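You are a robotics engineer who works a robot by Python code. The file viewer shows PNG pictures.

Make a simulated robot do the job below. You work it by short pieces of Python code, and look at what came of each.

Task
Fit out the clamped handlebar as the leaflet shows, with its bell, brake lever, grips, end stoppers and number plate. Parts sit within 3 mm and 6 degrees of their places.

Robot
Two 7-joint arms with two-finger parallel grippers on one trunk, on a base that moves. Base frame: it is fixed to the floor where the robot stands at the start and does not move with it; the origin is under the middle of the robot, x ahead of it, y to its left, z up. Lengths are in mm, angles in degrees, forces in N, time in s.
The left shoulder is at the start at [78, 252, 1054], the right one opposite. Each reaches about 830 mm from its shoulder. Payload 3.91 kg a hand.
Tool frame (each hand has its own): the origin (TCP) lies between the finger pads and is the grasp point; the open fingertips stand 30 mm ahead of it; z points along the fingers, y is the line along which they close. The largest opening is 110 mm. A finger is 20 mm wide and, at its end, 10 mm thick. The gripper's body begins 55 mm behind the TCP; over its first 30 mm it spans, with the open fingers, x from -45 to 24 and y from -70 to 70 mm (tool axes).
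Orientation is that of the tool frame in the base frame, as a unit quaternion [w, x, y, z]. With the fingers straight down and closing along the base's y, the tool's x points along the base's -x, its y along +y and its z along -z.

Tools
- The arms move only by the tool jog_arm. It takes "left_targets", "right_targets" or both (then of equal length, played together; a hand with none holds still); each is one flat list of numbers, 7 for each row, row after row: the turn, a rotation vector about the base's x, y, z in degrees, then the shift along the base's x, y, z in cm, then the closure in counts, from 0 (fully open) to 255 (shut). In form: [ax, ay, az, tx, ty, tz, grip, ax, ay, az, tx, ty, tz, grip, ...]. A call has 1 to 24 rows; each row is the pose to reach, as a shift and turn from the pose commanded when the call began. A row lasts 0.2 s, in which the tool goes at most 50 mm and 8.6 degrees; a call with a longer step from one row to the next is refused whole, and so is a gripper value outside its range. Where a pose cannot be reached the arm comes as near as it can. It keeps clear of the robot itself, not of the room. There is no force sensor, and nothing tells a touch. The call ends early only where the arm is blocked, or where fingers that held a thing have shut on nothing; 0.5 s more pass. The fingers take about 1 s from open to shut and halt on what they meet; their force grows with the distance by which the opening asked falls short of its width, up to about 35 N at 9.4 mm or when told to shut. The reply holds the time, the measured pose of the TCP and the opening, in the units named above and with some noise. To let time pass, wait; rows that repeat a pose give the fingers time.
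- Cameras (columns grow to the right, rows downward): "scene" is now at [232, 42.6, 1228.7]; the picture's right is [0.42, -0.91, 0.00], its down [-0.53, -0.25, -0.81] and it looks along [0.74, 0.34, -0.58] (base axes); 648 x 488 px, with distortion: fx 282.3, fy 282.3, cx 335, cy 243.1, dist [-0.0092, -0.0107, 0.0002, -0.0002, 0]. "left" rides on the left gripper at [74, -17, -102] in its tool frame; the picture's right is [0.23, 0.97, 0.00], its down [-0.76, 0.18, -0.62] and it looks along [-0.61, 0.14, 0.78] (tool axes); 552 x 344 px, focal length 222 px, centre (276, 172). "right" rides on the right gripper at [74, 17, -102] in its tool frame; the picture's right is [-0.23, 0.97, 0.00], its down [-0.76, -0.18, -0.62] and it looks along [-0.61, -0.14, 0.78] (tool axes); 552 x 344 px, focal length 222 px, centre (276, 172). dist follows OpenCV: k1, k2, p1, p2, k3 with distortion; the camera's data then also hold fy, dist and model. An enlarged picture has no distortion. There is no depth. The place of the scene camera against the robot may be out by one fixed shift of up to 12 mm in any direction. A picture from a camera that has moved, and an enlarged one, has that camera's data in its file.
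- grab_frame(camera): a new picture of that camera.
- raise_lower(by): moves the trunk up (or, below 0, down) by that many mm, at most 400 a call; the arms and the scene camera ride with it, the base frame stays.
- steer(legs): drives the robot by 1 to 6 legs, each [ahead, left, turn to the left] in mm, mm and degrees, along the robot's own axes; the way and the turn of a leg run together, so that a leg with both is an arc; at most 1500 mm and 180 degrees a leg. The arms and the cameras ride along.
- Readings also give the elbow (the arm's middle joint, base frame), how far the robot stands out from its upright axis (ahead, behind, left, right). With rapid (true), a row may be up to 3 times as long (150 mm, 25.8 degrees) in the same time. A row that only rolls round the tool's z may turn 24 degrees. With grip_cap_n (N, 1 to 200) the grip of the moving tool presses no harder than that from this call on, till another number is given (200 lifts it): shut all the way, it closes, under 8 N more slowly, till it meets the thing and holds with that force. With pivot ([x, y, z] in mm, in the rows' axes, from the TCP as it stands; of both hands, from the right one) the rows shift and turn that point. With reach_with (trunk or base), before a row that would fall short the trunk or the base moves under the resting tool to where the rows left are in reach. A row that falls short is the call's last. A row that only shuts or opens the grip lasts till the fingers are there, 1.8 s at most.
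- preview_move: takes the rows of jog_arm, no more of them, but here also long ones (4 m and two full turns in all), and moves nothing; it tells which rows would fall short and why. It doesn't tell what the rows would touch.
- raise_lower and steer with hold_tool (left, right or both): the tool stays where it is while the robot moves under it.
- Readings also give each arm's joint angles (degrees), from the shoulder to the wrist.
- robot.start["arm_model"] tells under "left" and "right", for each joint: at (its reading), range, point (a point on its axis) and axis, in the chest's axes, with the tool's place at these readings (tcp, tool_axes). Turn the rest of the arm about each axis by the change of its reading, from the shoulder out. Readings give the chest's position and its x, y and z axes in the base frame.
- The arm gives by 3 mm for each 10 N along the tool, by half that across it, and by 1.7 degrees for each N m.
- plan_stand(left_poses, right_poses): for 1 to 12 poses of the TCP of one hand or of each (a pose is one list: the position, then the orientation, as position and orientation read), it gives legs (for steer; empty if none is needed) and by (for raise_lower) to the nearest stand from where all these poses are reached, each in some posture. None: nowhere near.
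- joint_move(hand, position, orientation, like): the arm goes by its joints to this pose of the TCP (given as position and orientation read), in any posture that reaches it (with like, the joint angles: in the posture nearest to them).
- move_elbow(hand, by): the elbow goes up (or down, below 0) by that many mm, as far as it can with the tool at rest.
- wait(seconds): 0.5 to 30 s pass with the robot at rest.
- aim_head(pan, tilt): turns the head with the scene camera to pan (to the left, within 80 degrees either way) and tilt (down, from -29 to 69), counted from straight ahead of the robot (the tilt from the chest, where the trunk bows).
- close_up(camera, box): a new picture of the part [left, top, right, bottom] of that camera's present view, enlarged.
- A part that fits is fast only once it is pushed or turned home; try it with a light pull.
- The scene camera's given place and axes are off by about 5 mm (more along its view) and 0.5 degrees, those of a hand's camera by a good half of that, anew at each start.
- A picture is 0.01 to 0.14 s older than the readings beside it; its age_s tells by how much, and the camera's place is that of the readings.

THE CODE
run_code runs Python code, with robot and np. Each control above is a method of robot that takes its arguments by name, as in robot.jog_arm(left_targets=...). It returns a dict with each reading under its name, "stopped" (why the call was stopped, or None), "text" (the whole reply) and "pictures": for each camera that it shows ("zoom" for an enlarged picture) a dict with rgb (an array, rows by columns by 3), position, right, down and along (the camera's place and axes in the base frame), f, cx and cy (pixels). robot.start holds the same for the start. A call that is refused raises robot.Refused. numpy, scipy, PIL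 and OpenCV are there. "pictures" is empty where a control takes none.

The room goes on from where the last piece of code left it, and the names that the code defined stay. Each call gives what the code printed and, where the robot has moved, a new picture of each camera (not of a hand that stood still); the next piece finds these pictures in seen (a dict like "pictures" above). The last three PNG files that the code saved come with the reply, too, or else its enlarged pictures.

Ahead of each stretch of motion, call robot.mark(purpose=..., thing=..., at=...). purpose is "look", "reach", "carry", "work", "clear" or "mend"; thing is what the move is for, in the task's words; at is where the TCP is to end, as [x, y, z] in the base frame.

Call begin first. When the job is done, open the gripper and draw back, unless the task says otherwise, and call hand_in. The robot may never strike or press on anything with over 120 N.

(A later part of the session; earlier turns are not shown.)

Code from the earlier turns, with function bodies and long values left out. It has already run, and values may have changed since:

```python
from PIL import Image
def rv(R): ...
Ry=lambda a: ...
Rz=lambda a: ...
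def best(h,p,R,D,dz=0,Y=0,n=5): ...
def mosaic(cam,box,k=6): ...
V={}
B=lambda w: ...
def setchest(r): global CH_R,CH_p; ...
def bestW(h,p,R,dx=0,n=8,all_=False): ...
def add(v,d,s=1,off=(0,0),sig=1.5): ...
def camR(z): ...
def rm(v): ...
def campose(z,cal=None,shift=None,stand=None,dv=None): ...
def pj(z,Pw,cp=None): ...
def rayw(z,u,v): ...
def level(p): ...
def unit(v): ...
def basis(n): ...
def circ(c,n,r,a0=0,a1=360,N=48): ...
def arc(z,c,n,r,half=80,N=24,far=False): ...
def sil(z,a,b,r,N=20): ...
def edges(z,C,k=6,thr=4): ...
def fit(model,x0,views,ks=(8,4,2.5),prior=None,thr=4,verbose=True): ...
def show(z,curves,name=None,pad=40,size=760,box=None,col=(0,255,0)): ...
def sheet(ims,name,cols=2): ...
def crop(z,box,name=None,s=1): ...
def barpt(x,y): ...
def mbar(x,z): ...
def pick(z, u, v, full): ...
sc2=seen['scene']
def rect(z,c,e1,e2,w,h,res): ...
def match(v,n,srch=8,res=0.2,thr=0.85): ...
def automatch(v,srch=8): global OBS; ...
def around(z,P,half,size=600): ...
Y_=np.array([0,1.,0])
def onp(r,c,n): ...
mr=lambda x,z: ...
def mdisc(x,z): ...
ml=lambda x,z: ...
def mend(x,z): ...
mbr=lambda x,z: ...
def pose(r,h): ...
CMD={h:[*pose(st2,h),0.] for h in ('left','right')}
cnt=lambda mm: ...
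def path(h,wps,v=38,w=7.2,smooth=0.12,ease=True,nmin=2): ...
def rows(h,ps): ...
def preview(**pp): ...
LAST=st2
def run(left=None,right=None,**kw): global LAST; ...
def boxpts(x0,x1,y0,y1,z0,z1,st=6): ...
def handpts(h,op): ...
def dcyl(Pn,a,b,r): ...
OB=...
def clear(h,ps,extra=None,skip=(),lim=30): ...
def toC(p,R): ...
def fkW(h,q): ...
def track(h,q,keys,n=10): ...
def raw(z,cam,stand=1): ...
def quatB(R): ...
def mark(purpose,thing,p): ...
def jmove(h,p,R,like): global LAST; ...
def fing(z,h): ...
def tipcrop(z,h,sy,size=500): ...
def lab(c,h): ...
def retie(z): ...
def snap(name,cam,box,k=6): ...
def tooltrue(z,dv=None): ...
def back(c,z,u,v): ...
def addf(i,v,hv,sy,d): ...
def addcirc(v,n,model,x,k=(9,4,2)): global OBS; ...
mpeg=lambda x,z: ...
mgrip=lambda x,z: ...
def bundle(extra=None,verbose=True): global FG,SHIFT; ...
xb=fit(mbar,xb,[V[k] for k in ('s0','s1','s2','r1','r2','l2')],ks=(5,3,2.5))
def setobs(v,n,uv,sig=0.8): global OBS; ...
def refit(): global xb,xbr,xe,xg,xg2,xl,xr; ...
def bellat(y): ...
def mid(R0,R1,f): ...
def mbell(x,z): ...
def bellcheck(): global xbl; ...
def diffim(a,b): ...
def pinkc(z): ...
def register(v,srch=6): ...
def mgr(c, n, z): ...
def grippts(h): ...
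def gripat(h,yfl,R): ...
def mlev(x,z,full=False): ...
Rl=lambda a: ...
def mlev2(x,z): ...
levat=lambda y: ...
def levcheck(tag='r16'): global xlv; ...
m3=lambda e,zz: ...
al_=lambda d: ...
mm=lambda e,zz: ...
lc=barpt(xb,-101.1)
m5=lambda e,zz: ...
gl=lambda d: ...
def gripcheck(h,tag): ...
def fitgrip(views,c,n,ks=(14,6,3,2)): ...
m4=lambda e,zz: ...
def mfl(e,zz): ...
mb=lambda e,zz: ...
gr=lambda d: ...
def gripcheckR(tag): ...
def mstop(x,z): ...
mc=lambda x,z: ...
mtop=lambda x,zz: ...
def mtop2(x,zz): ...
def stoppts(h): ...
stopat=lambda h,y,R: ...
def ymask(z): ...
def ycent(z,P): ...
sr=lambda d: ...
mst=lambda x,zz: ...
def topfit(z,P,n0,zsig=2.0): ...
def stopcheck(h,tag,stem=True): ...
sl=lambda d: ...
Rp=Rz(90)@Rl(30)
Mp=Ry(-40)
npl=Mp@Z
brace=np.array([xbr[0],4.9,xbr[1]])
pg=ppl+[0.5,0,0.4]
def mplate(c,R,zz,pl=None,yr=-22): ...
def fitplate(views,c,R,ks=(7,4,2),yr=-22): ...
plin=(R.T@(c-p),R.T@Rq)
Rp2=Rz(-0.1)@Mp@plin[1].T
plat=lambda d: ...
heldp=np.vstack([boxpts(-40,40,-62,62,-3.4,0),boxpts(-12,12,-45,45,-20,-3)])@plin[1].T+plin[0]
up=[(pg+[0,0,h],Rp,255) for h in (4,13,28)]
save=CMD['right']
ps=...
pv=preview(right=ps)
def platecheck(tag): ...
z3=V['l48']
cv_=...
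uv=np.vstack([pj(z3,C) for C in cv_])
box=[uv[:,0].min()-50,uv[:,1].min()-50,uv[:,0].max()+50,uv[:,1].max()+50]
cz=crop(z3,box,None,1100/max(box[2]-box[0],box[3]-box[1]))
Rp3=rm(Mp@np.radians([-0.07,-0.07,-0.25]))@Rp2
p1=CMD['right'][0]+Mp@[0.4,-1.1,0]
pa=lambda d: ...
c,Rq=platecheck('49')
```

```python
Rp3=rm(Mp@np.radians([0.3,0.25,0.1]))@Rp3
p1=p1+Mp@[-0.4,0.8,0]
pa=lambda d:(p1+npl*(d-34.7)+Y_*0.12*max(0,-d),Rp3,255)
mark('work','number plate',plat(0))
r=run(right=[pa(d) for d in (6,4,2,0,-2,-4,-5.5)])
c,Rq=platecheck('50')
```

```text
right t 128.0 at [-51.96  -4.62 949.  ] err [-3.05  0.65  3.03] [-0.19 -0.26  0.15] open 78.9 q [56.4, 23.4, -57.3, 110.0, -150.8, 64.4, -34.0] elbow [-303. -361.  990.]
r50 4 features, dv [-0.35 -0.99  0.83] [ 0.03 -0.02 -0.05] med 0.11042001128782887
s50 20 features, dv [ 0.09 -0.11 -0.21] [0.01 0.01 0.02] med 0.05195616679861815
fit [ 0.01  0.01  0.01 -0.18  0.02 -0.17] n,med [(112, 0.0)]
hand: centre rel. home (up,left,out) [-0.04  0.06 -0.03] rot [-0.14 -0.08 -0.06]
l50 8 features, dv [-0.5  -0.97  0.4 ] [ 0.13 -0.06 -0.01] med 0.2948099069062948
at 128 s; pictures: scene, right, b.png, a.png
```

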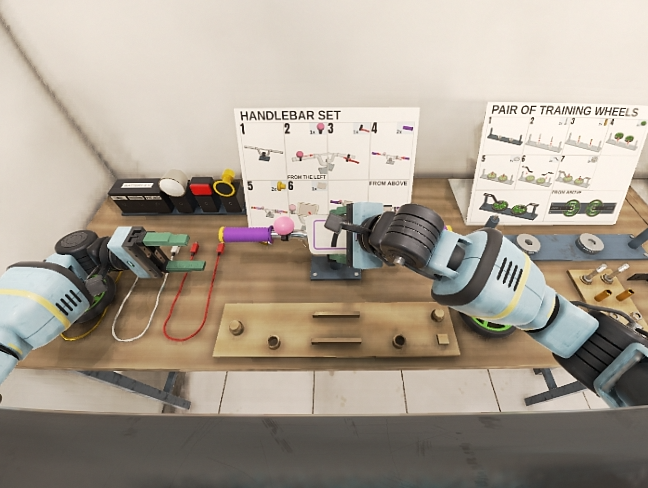

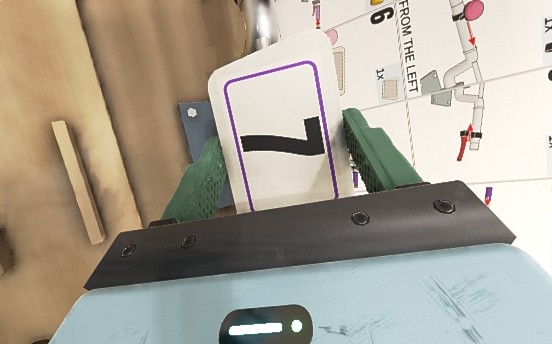

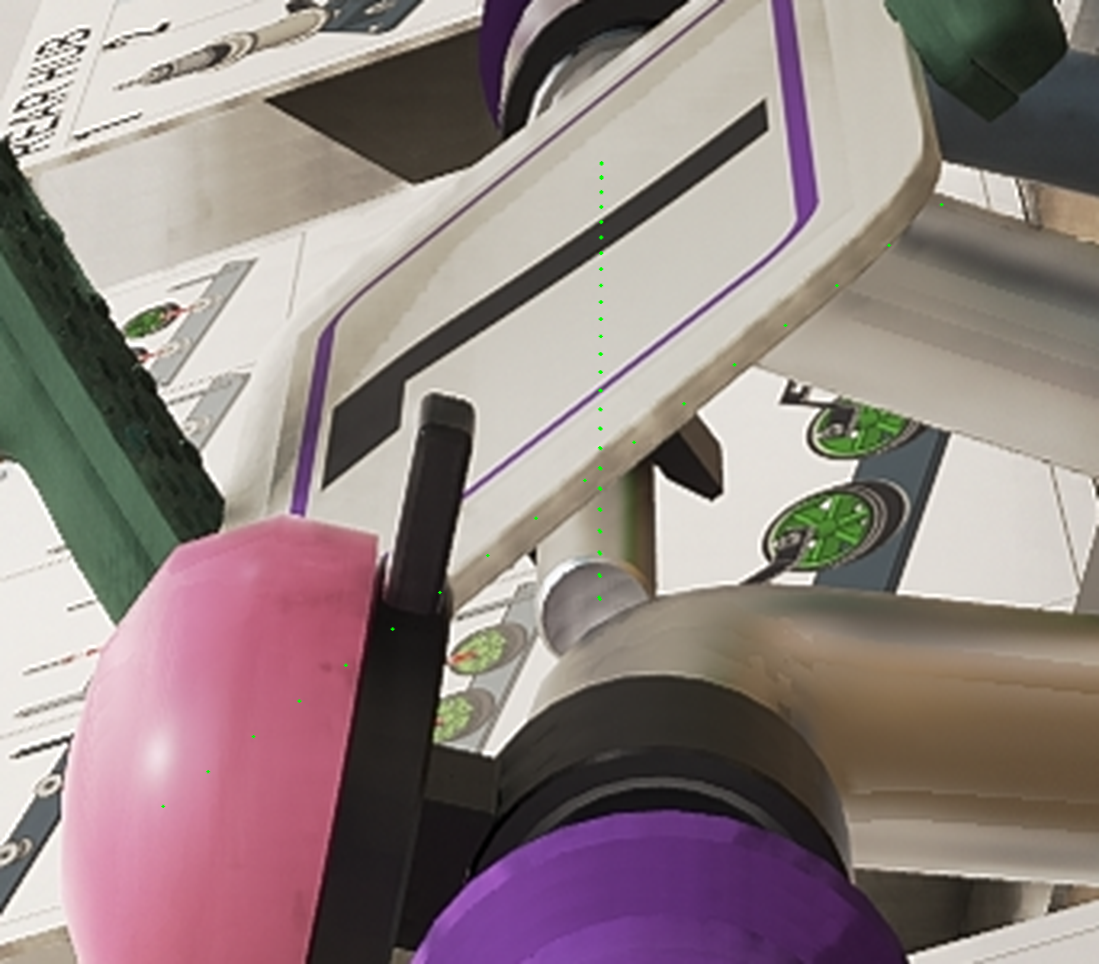

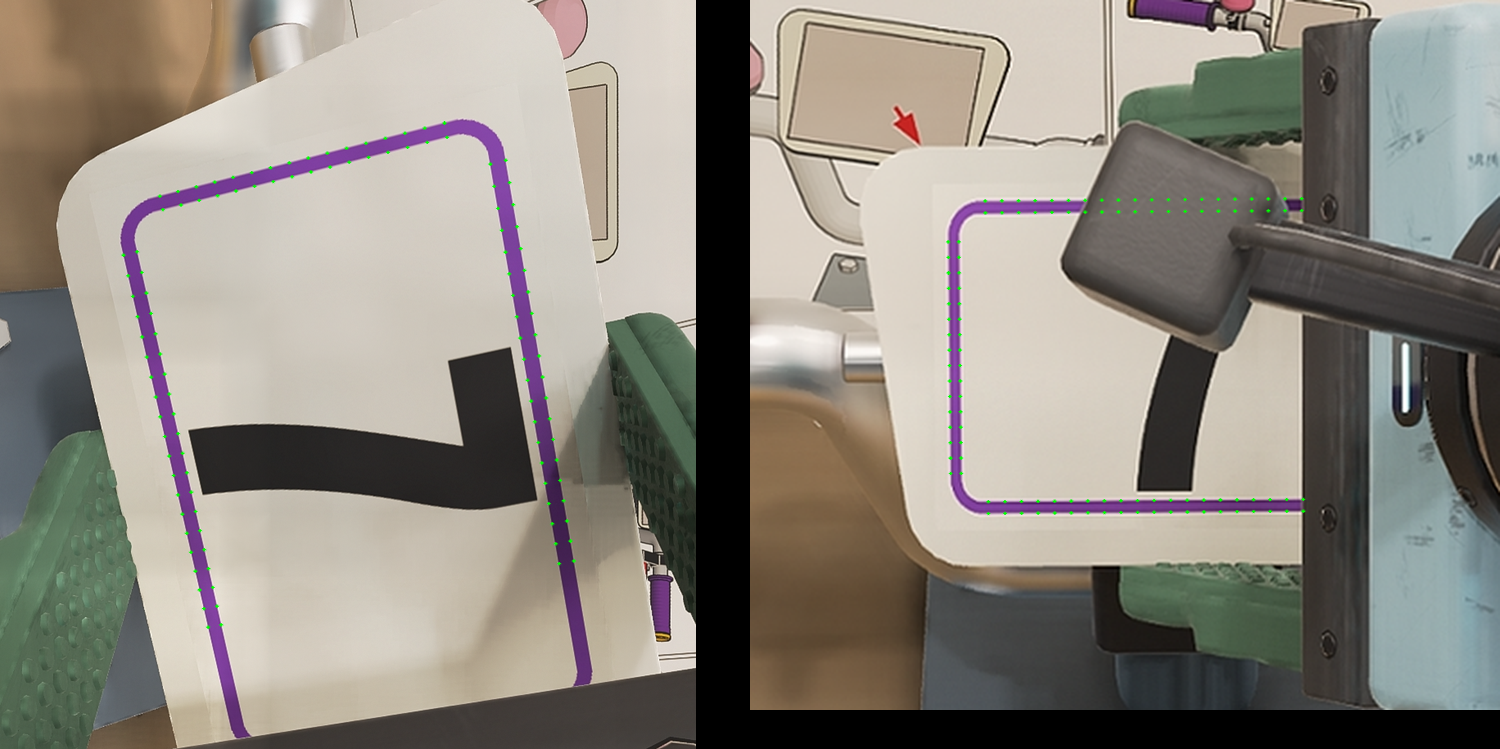

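```python
r=run(right=[pa(d) for d in (-2,0.5,2.8)])
c,Rq=platecheck('51')
```

```text
right t 128.8 at [-51.96  -4.62 949.  ] err [ 2.29  1.31 -3.33] [-0.03 -0.22  0.11] open 78.9 q [56.3, 23.6, -57.2, 110.5, -150.9, 64.6, -33.9] elbow [-303. -364.  990.]
r51 4 features, dv [-0.34 -0.97  0.83] [-0.08 -0.07  0.01] med 0.10688471531119603
s51 20 features, dv [-0.01 -0.2  -0.13] [0.01 0.   0.02] med 0.06581729977429518
fit [-0.    0.01  0.01 -0.18  0.05 -0.17] n,med [(112, 0.0)]
hand: centre rel. home (up,left,out) [ 0.03 -0.06 -0.02] rot [-0.11 -0.04 -0.07]
l51 8 features, dv [-0.25 -0.58  0.31] [ 0.14 -0.16 -0.05] med 0.14336232097880952
at 129 s; pictures: scene, b.png, a.png
```

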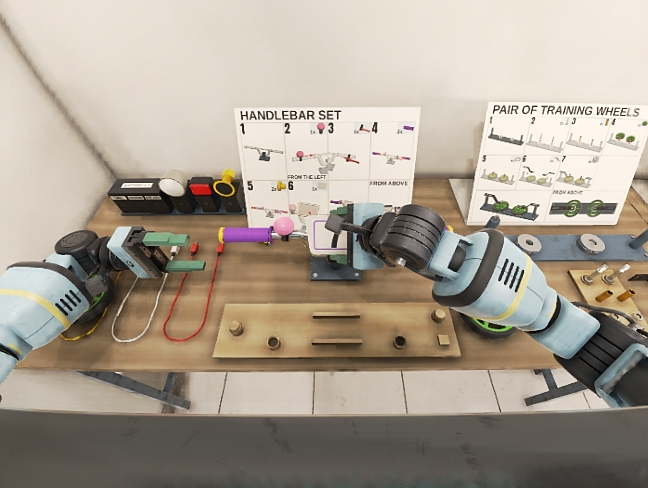

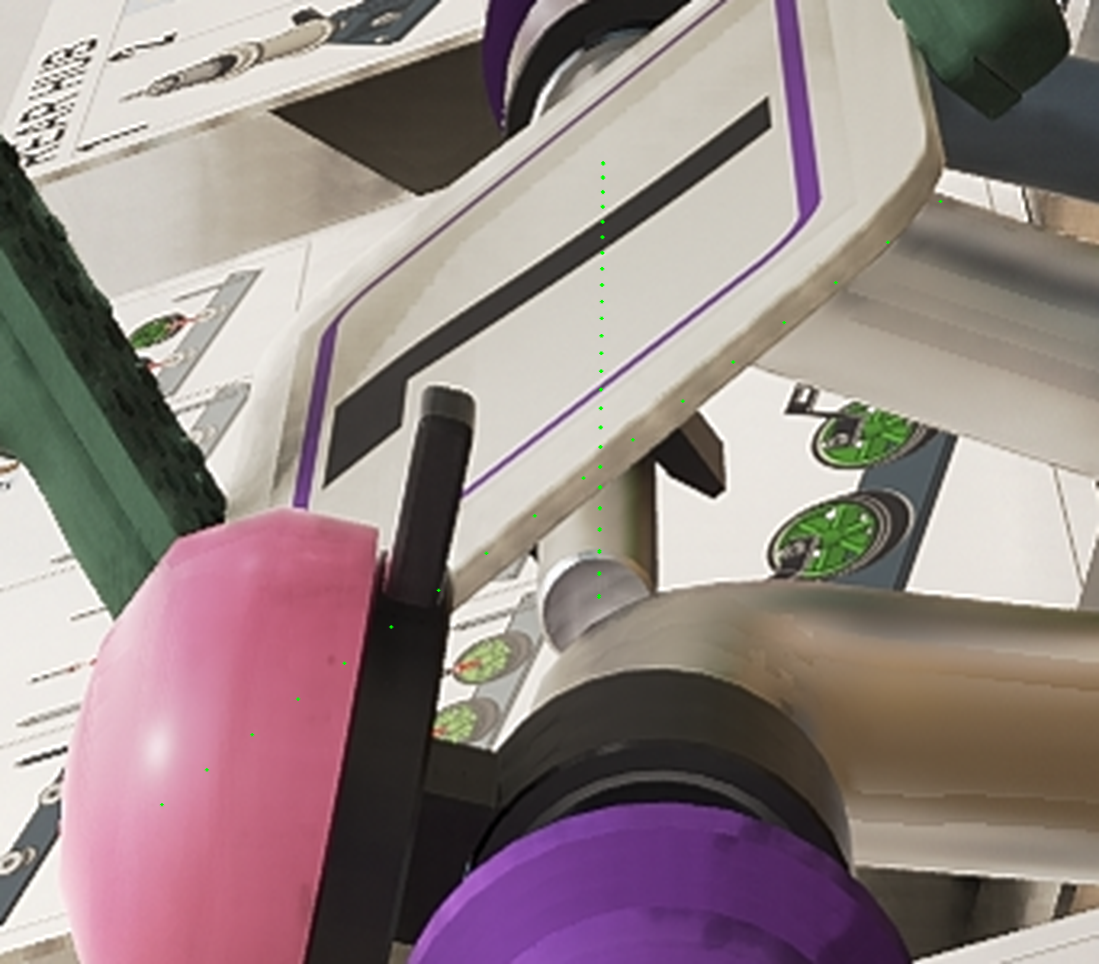

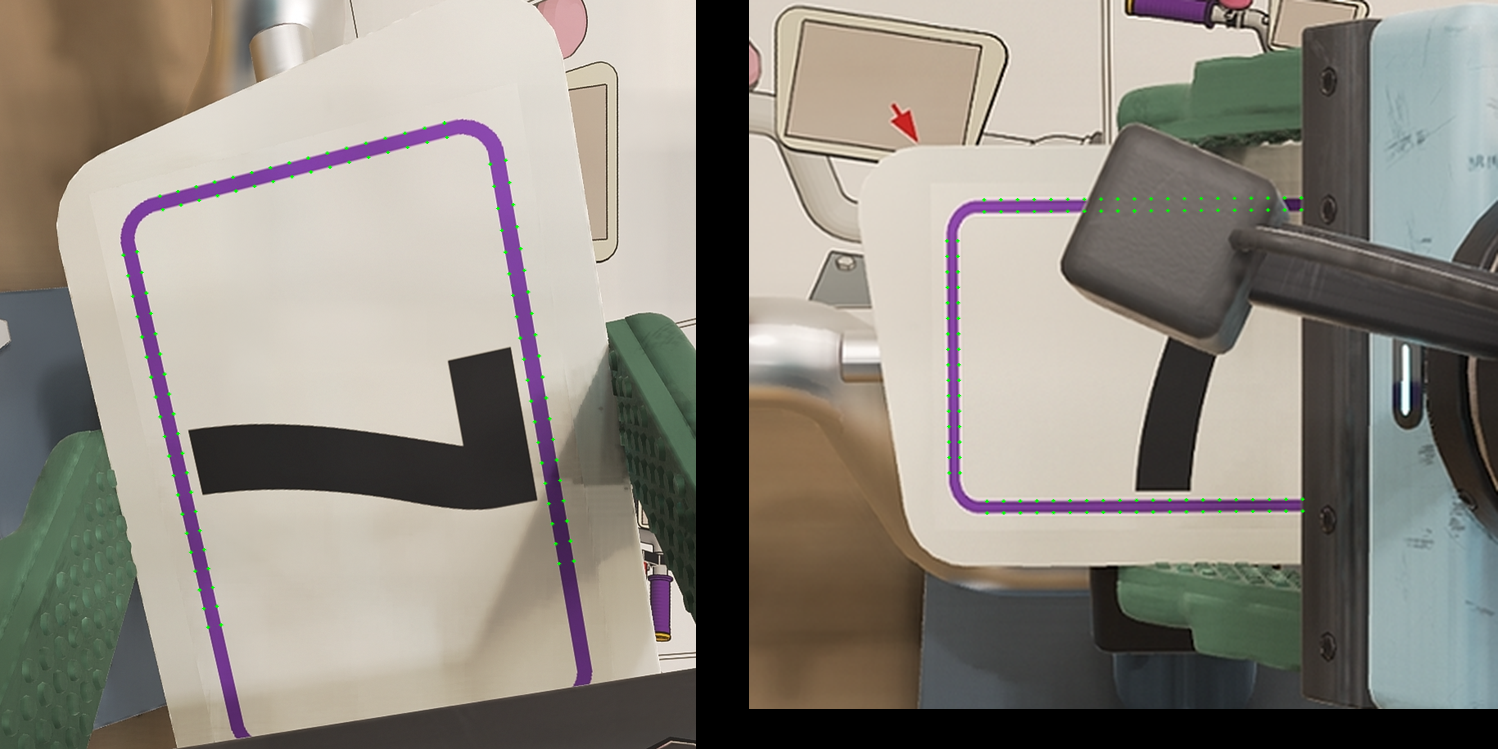

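```python
pn=pa(-0.3)[0]
rel=[(pn,Rp3,255),(pn,Rp3,cnt(104))]
save=CMD['right'];CMD['right']=list(rel[-1])
psr=rel+path('right',[(pn+npl*45+[0,-12,0],Rp3,0),([-110,-170,1025],Rz(12)@Rp3,0)],v=30,smooth=0.3)
CMD['right']=save
pl,Rl_,gl_=CMD['left'];N=len(psr)-2;ff=[0,0]+list(0.5-0.5*np.cos(np.pi*np.arange(1,N+1)/N))
psl=[(pl+f*np.array([-55,20,45]),Rl_,gl_*(1-f)) for f in ff]
clear('right',psr[1:]);clear('left',psl);pv=preview(left=psl,right=psr);assert 'every row' in pv['text']
mark('clear','number plate',psr[-1][0])
r=run(left=psl,right=psr)
z2=snap('s52','scene',[205,102,475,300]);register('s52')
z3=snap('r52','right',[150,0,500,215],5);register('r52')
c,Rq=fitplate([z2,z3],brace+npl*8.4,Mp,ks=(2.5,2),yr=-38);print(Mp.T@(c-brace)-[0,0,8.4],np.degrees(rv(Mp.T@Rq)))
cv_=mplate(brace+npl*8.4,Mp,z2,None,-38)+mbell(np.r_[barpt(xb,108.6),0,0,0],z2)[3:]+mlev2(np.r_[lc,0,0,0],z2)[2:]+[arc(z2,barpt(xb,y),Y_,rr,90) for y,rr in((244.2,14.5),(-234.4,14.5),(136.8,19),(-127,19))]
show(z2,cv_,'a.png',size=1600,pad=60);Image.fromarray(z2['rgb']).save('b.png')
now=robot.grab_frame(camera='scene')['pictures']['scene']
Image.fromarray(diffim(sc2['rgb'],now['rgb'])).resize((1296,976),Image.LANCZOS).save('c.png')
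```

```text
rows 10 near: {('fing', 'stem'): (18.0, 0), ('body', 'lblock'): (27.3, 0)}
rows 11 near: {}
preview: every row is in reach
left t 131.6 at [-141.07  325.37  982.8 ] err [-0.81 -0.45  0.53] [-0.15 -0.01  0.23] open 109.1 q [27.9, 56.3, -19.4, 84.6, 147.7, -83.5, -7.4] elbow [-442.  525. 1037.]
right t 131.6 at [-108.47 -170.64 1025.4 ] err [ 1.53 -0.64  0.4 ] [ 0.06 -0.1  -0.19] open 107.8 q [54.4, 57.6, -43.5, 128.3, -112.9, 56.4, -55.1] elbow [-381. -523. 1084.]
s52 23 features, dv [-0.07 -0.14 -0.13] [0.01 0.   0.02] med 0.05502335110054446
r52 10 features, dv [ 0.02 -0.18  0.23] [-0.09 -0.16  0.13] med 0.1075681877431407
fit [ 0.08  0.   -0.31 -0.32 -0.21 -0.38] n,med [(144, 0.25), (68, 0.23)]
[-0.14  0.   -0.28] [-0.49 -0.21 -0.08]
at 132 s; pictures: scene, right, left, a.png, b.png, c.png
```

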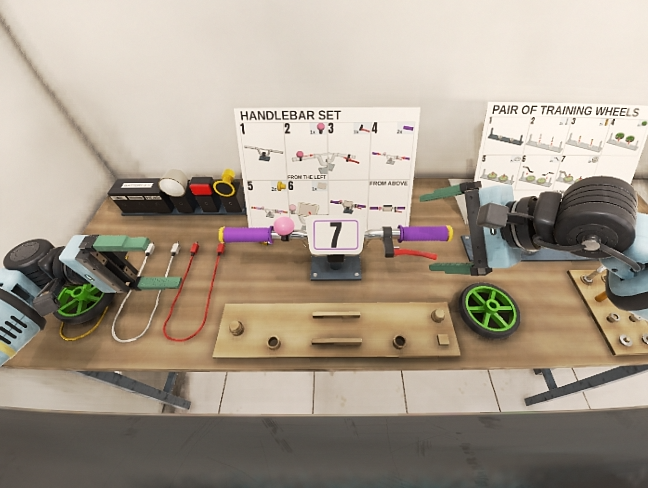

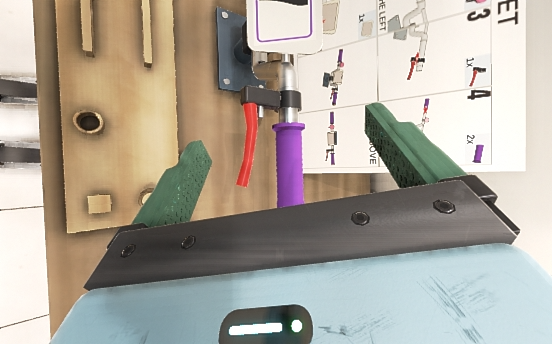

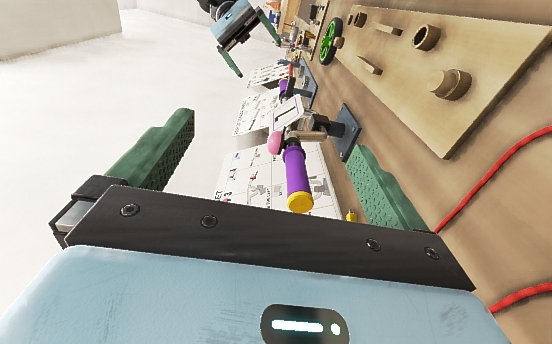

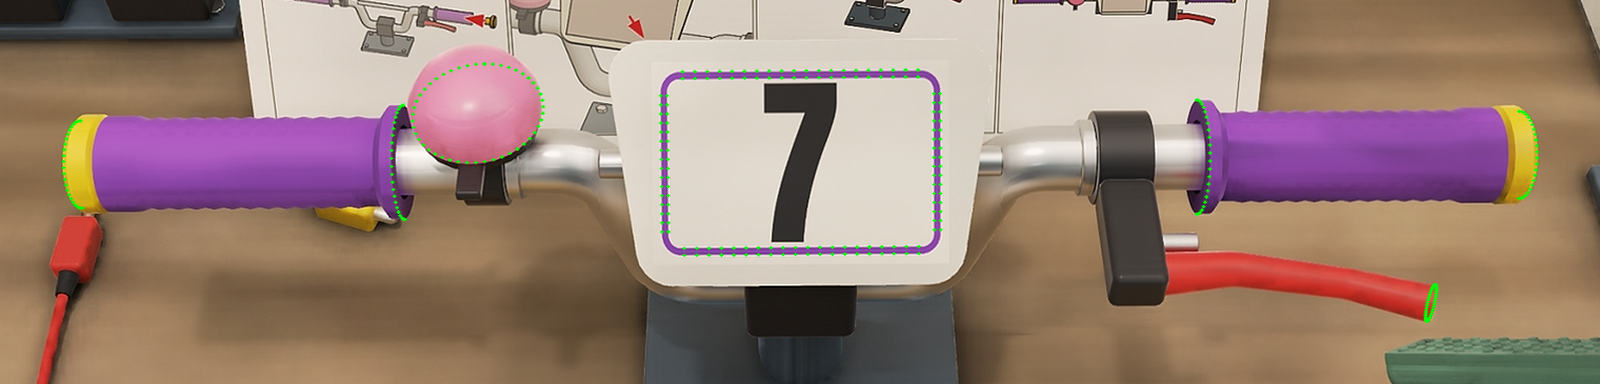

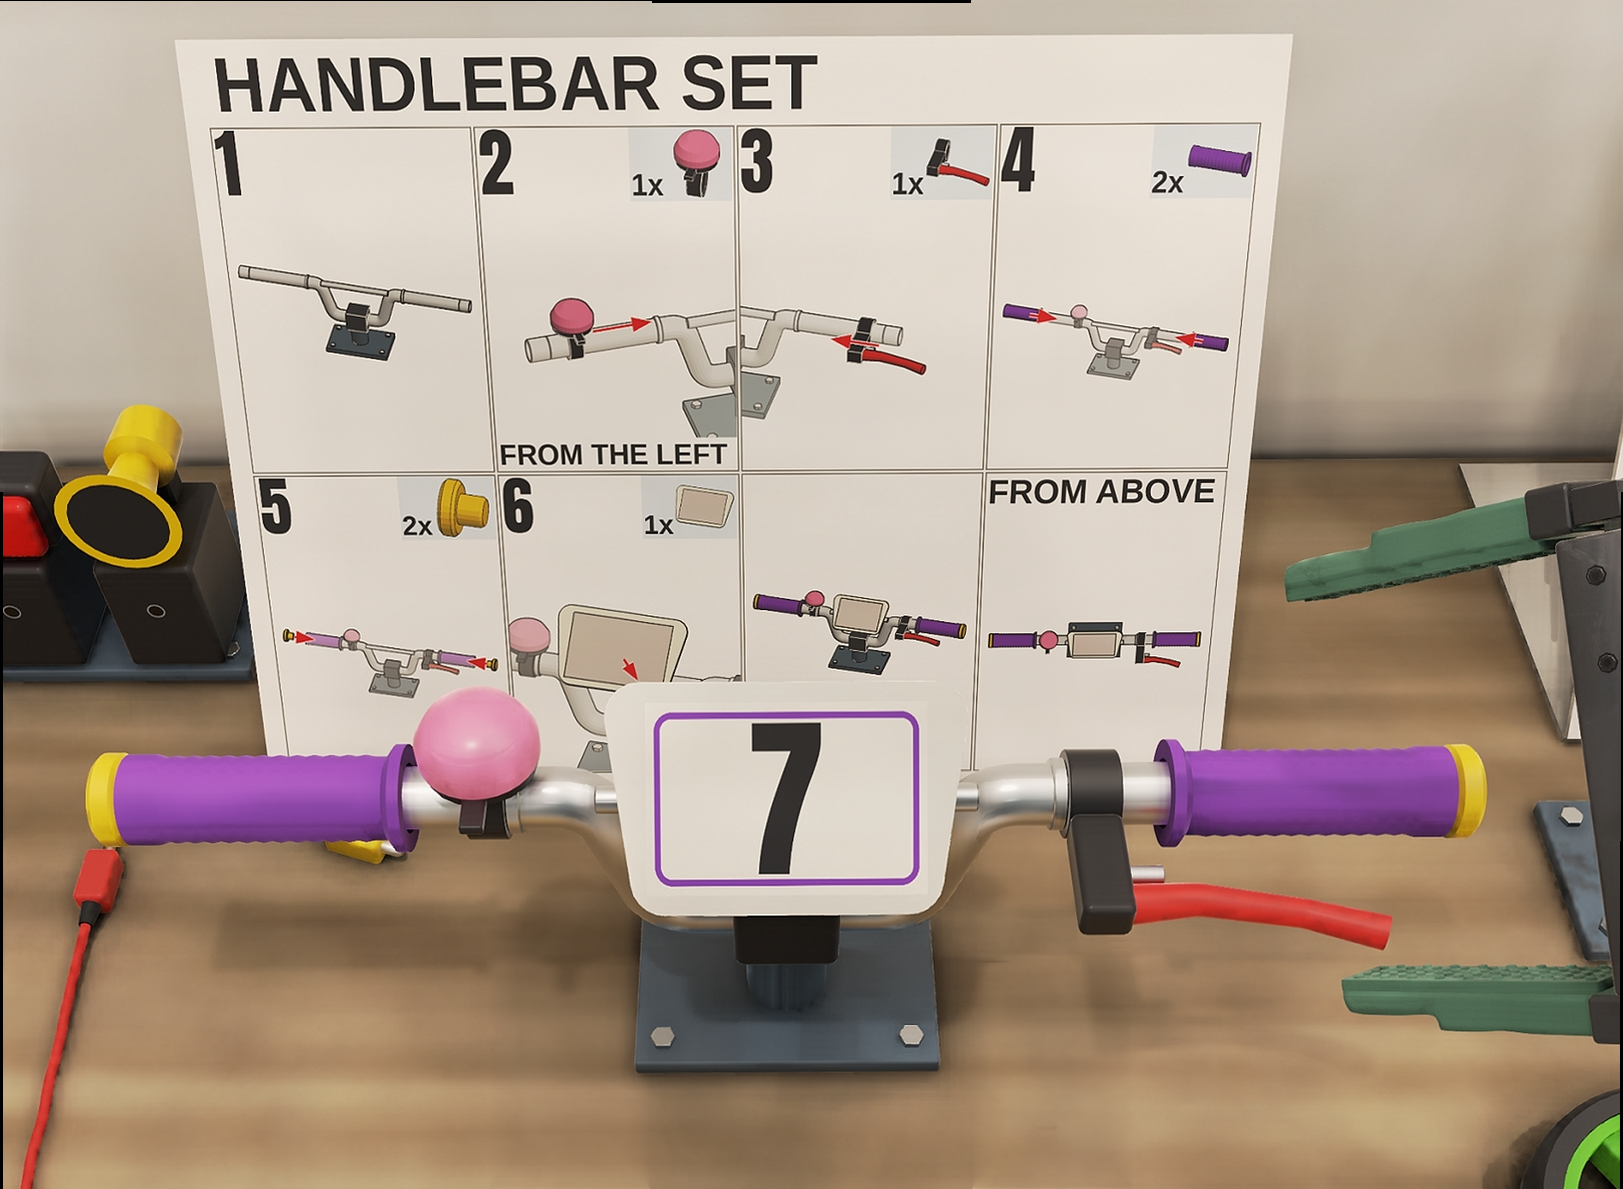

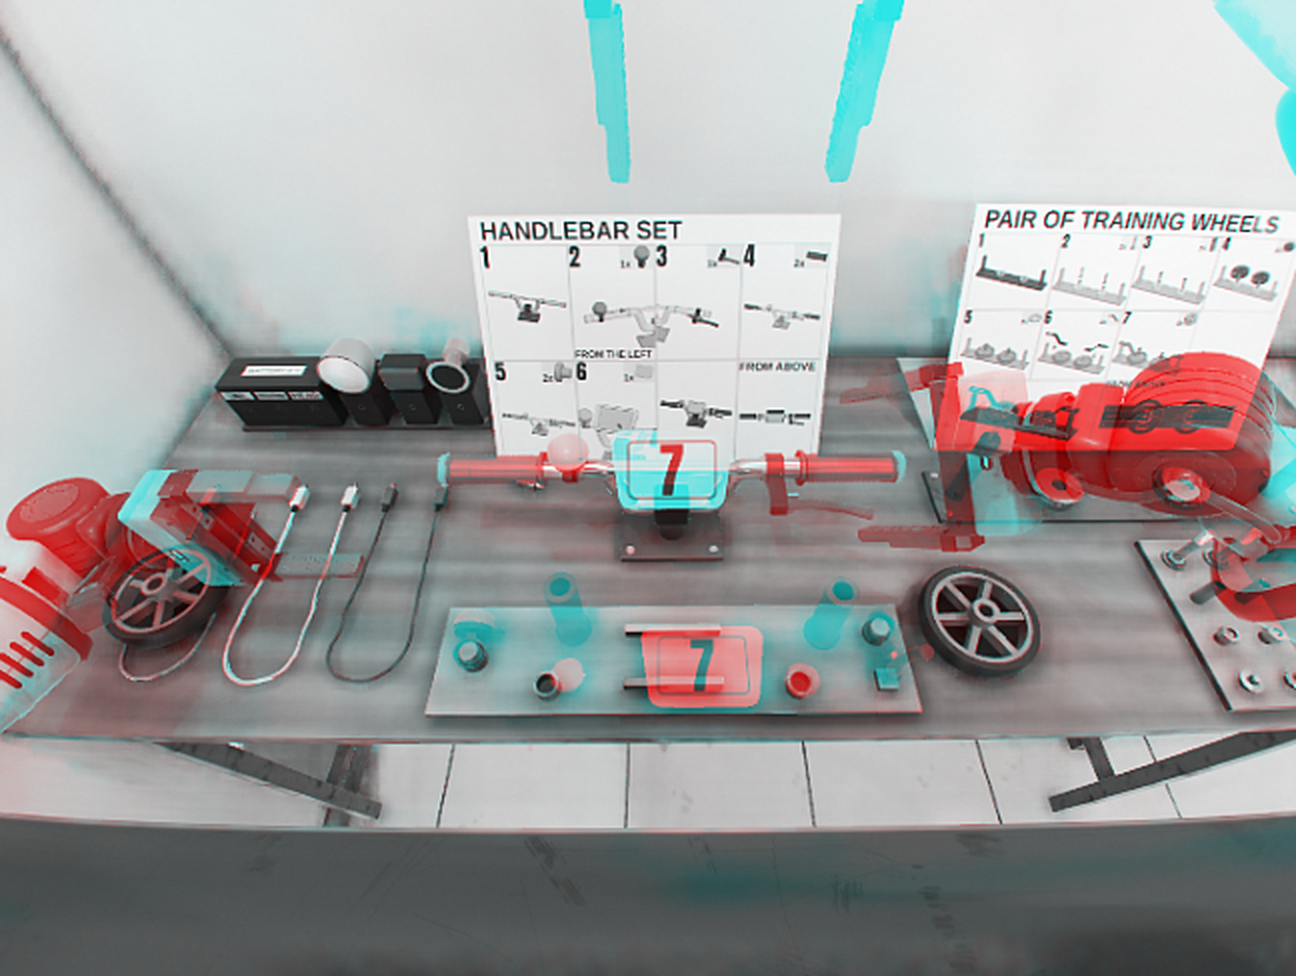

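```python
for h in ('left','right'): clear(h,[(*pose(LAST,h),0)],lim=110)
```

```text
rows 1 near: {('fing', 'table'): (105.7, 0), ('fing', 'gripL'): (98.8, 0), ('body', 'table'): (106.3, 0)}
rows 1 near: {('fing', 'rod'): (55.7, 0), ('fing', 'rod2'): (58.0, 0), ('fing', 'lblock'): (81.6, 0), ('fing', 'gripR'): (92.5, 0), ('fing', 'bar2'): (103.1, 0)}
at 132 s; pictures: none, as the robot has not moved
```

Request:
hand_in()

```text
Handed in.
```

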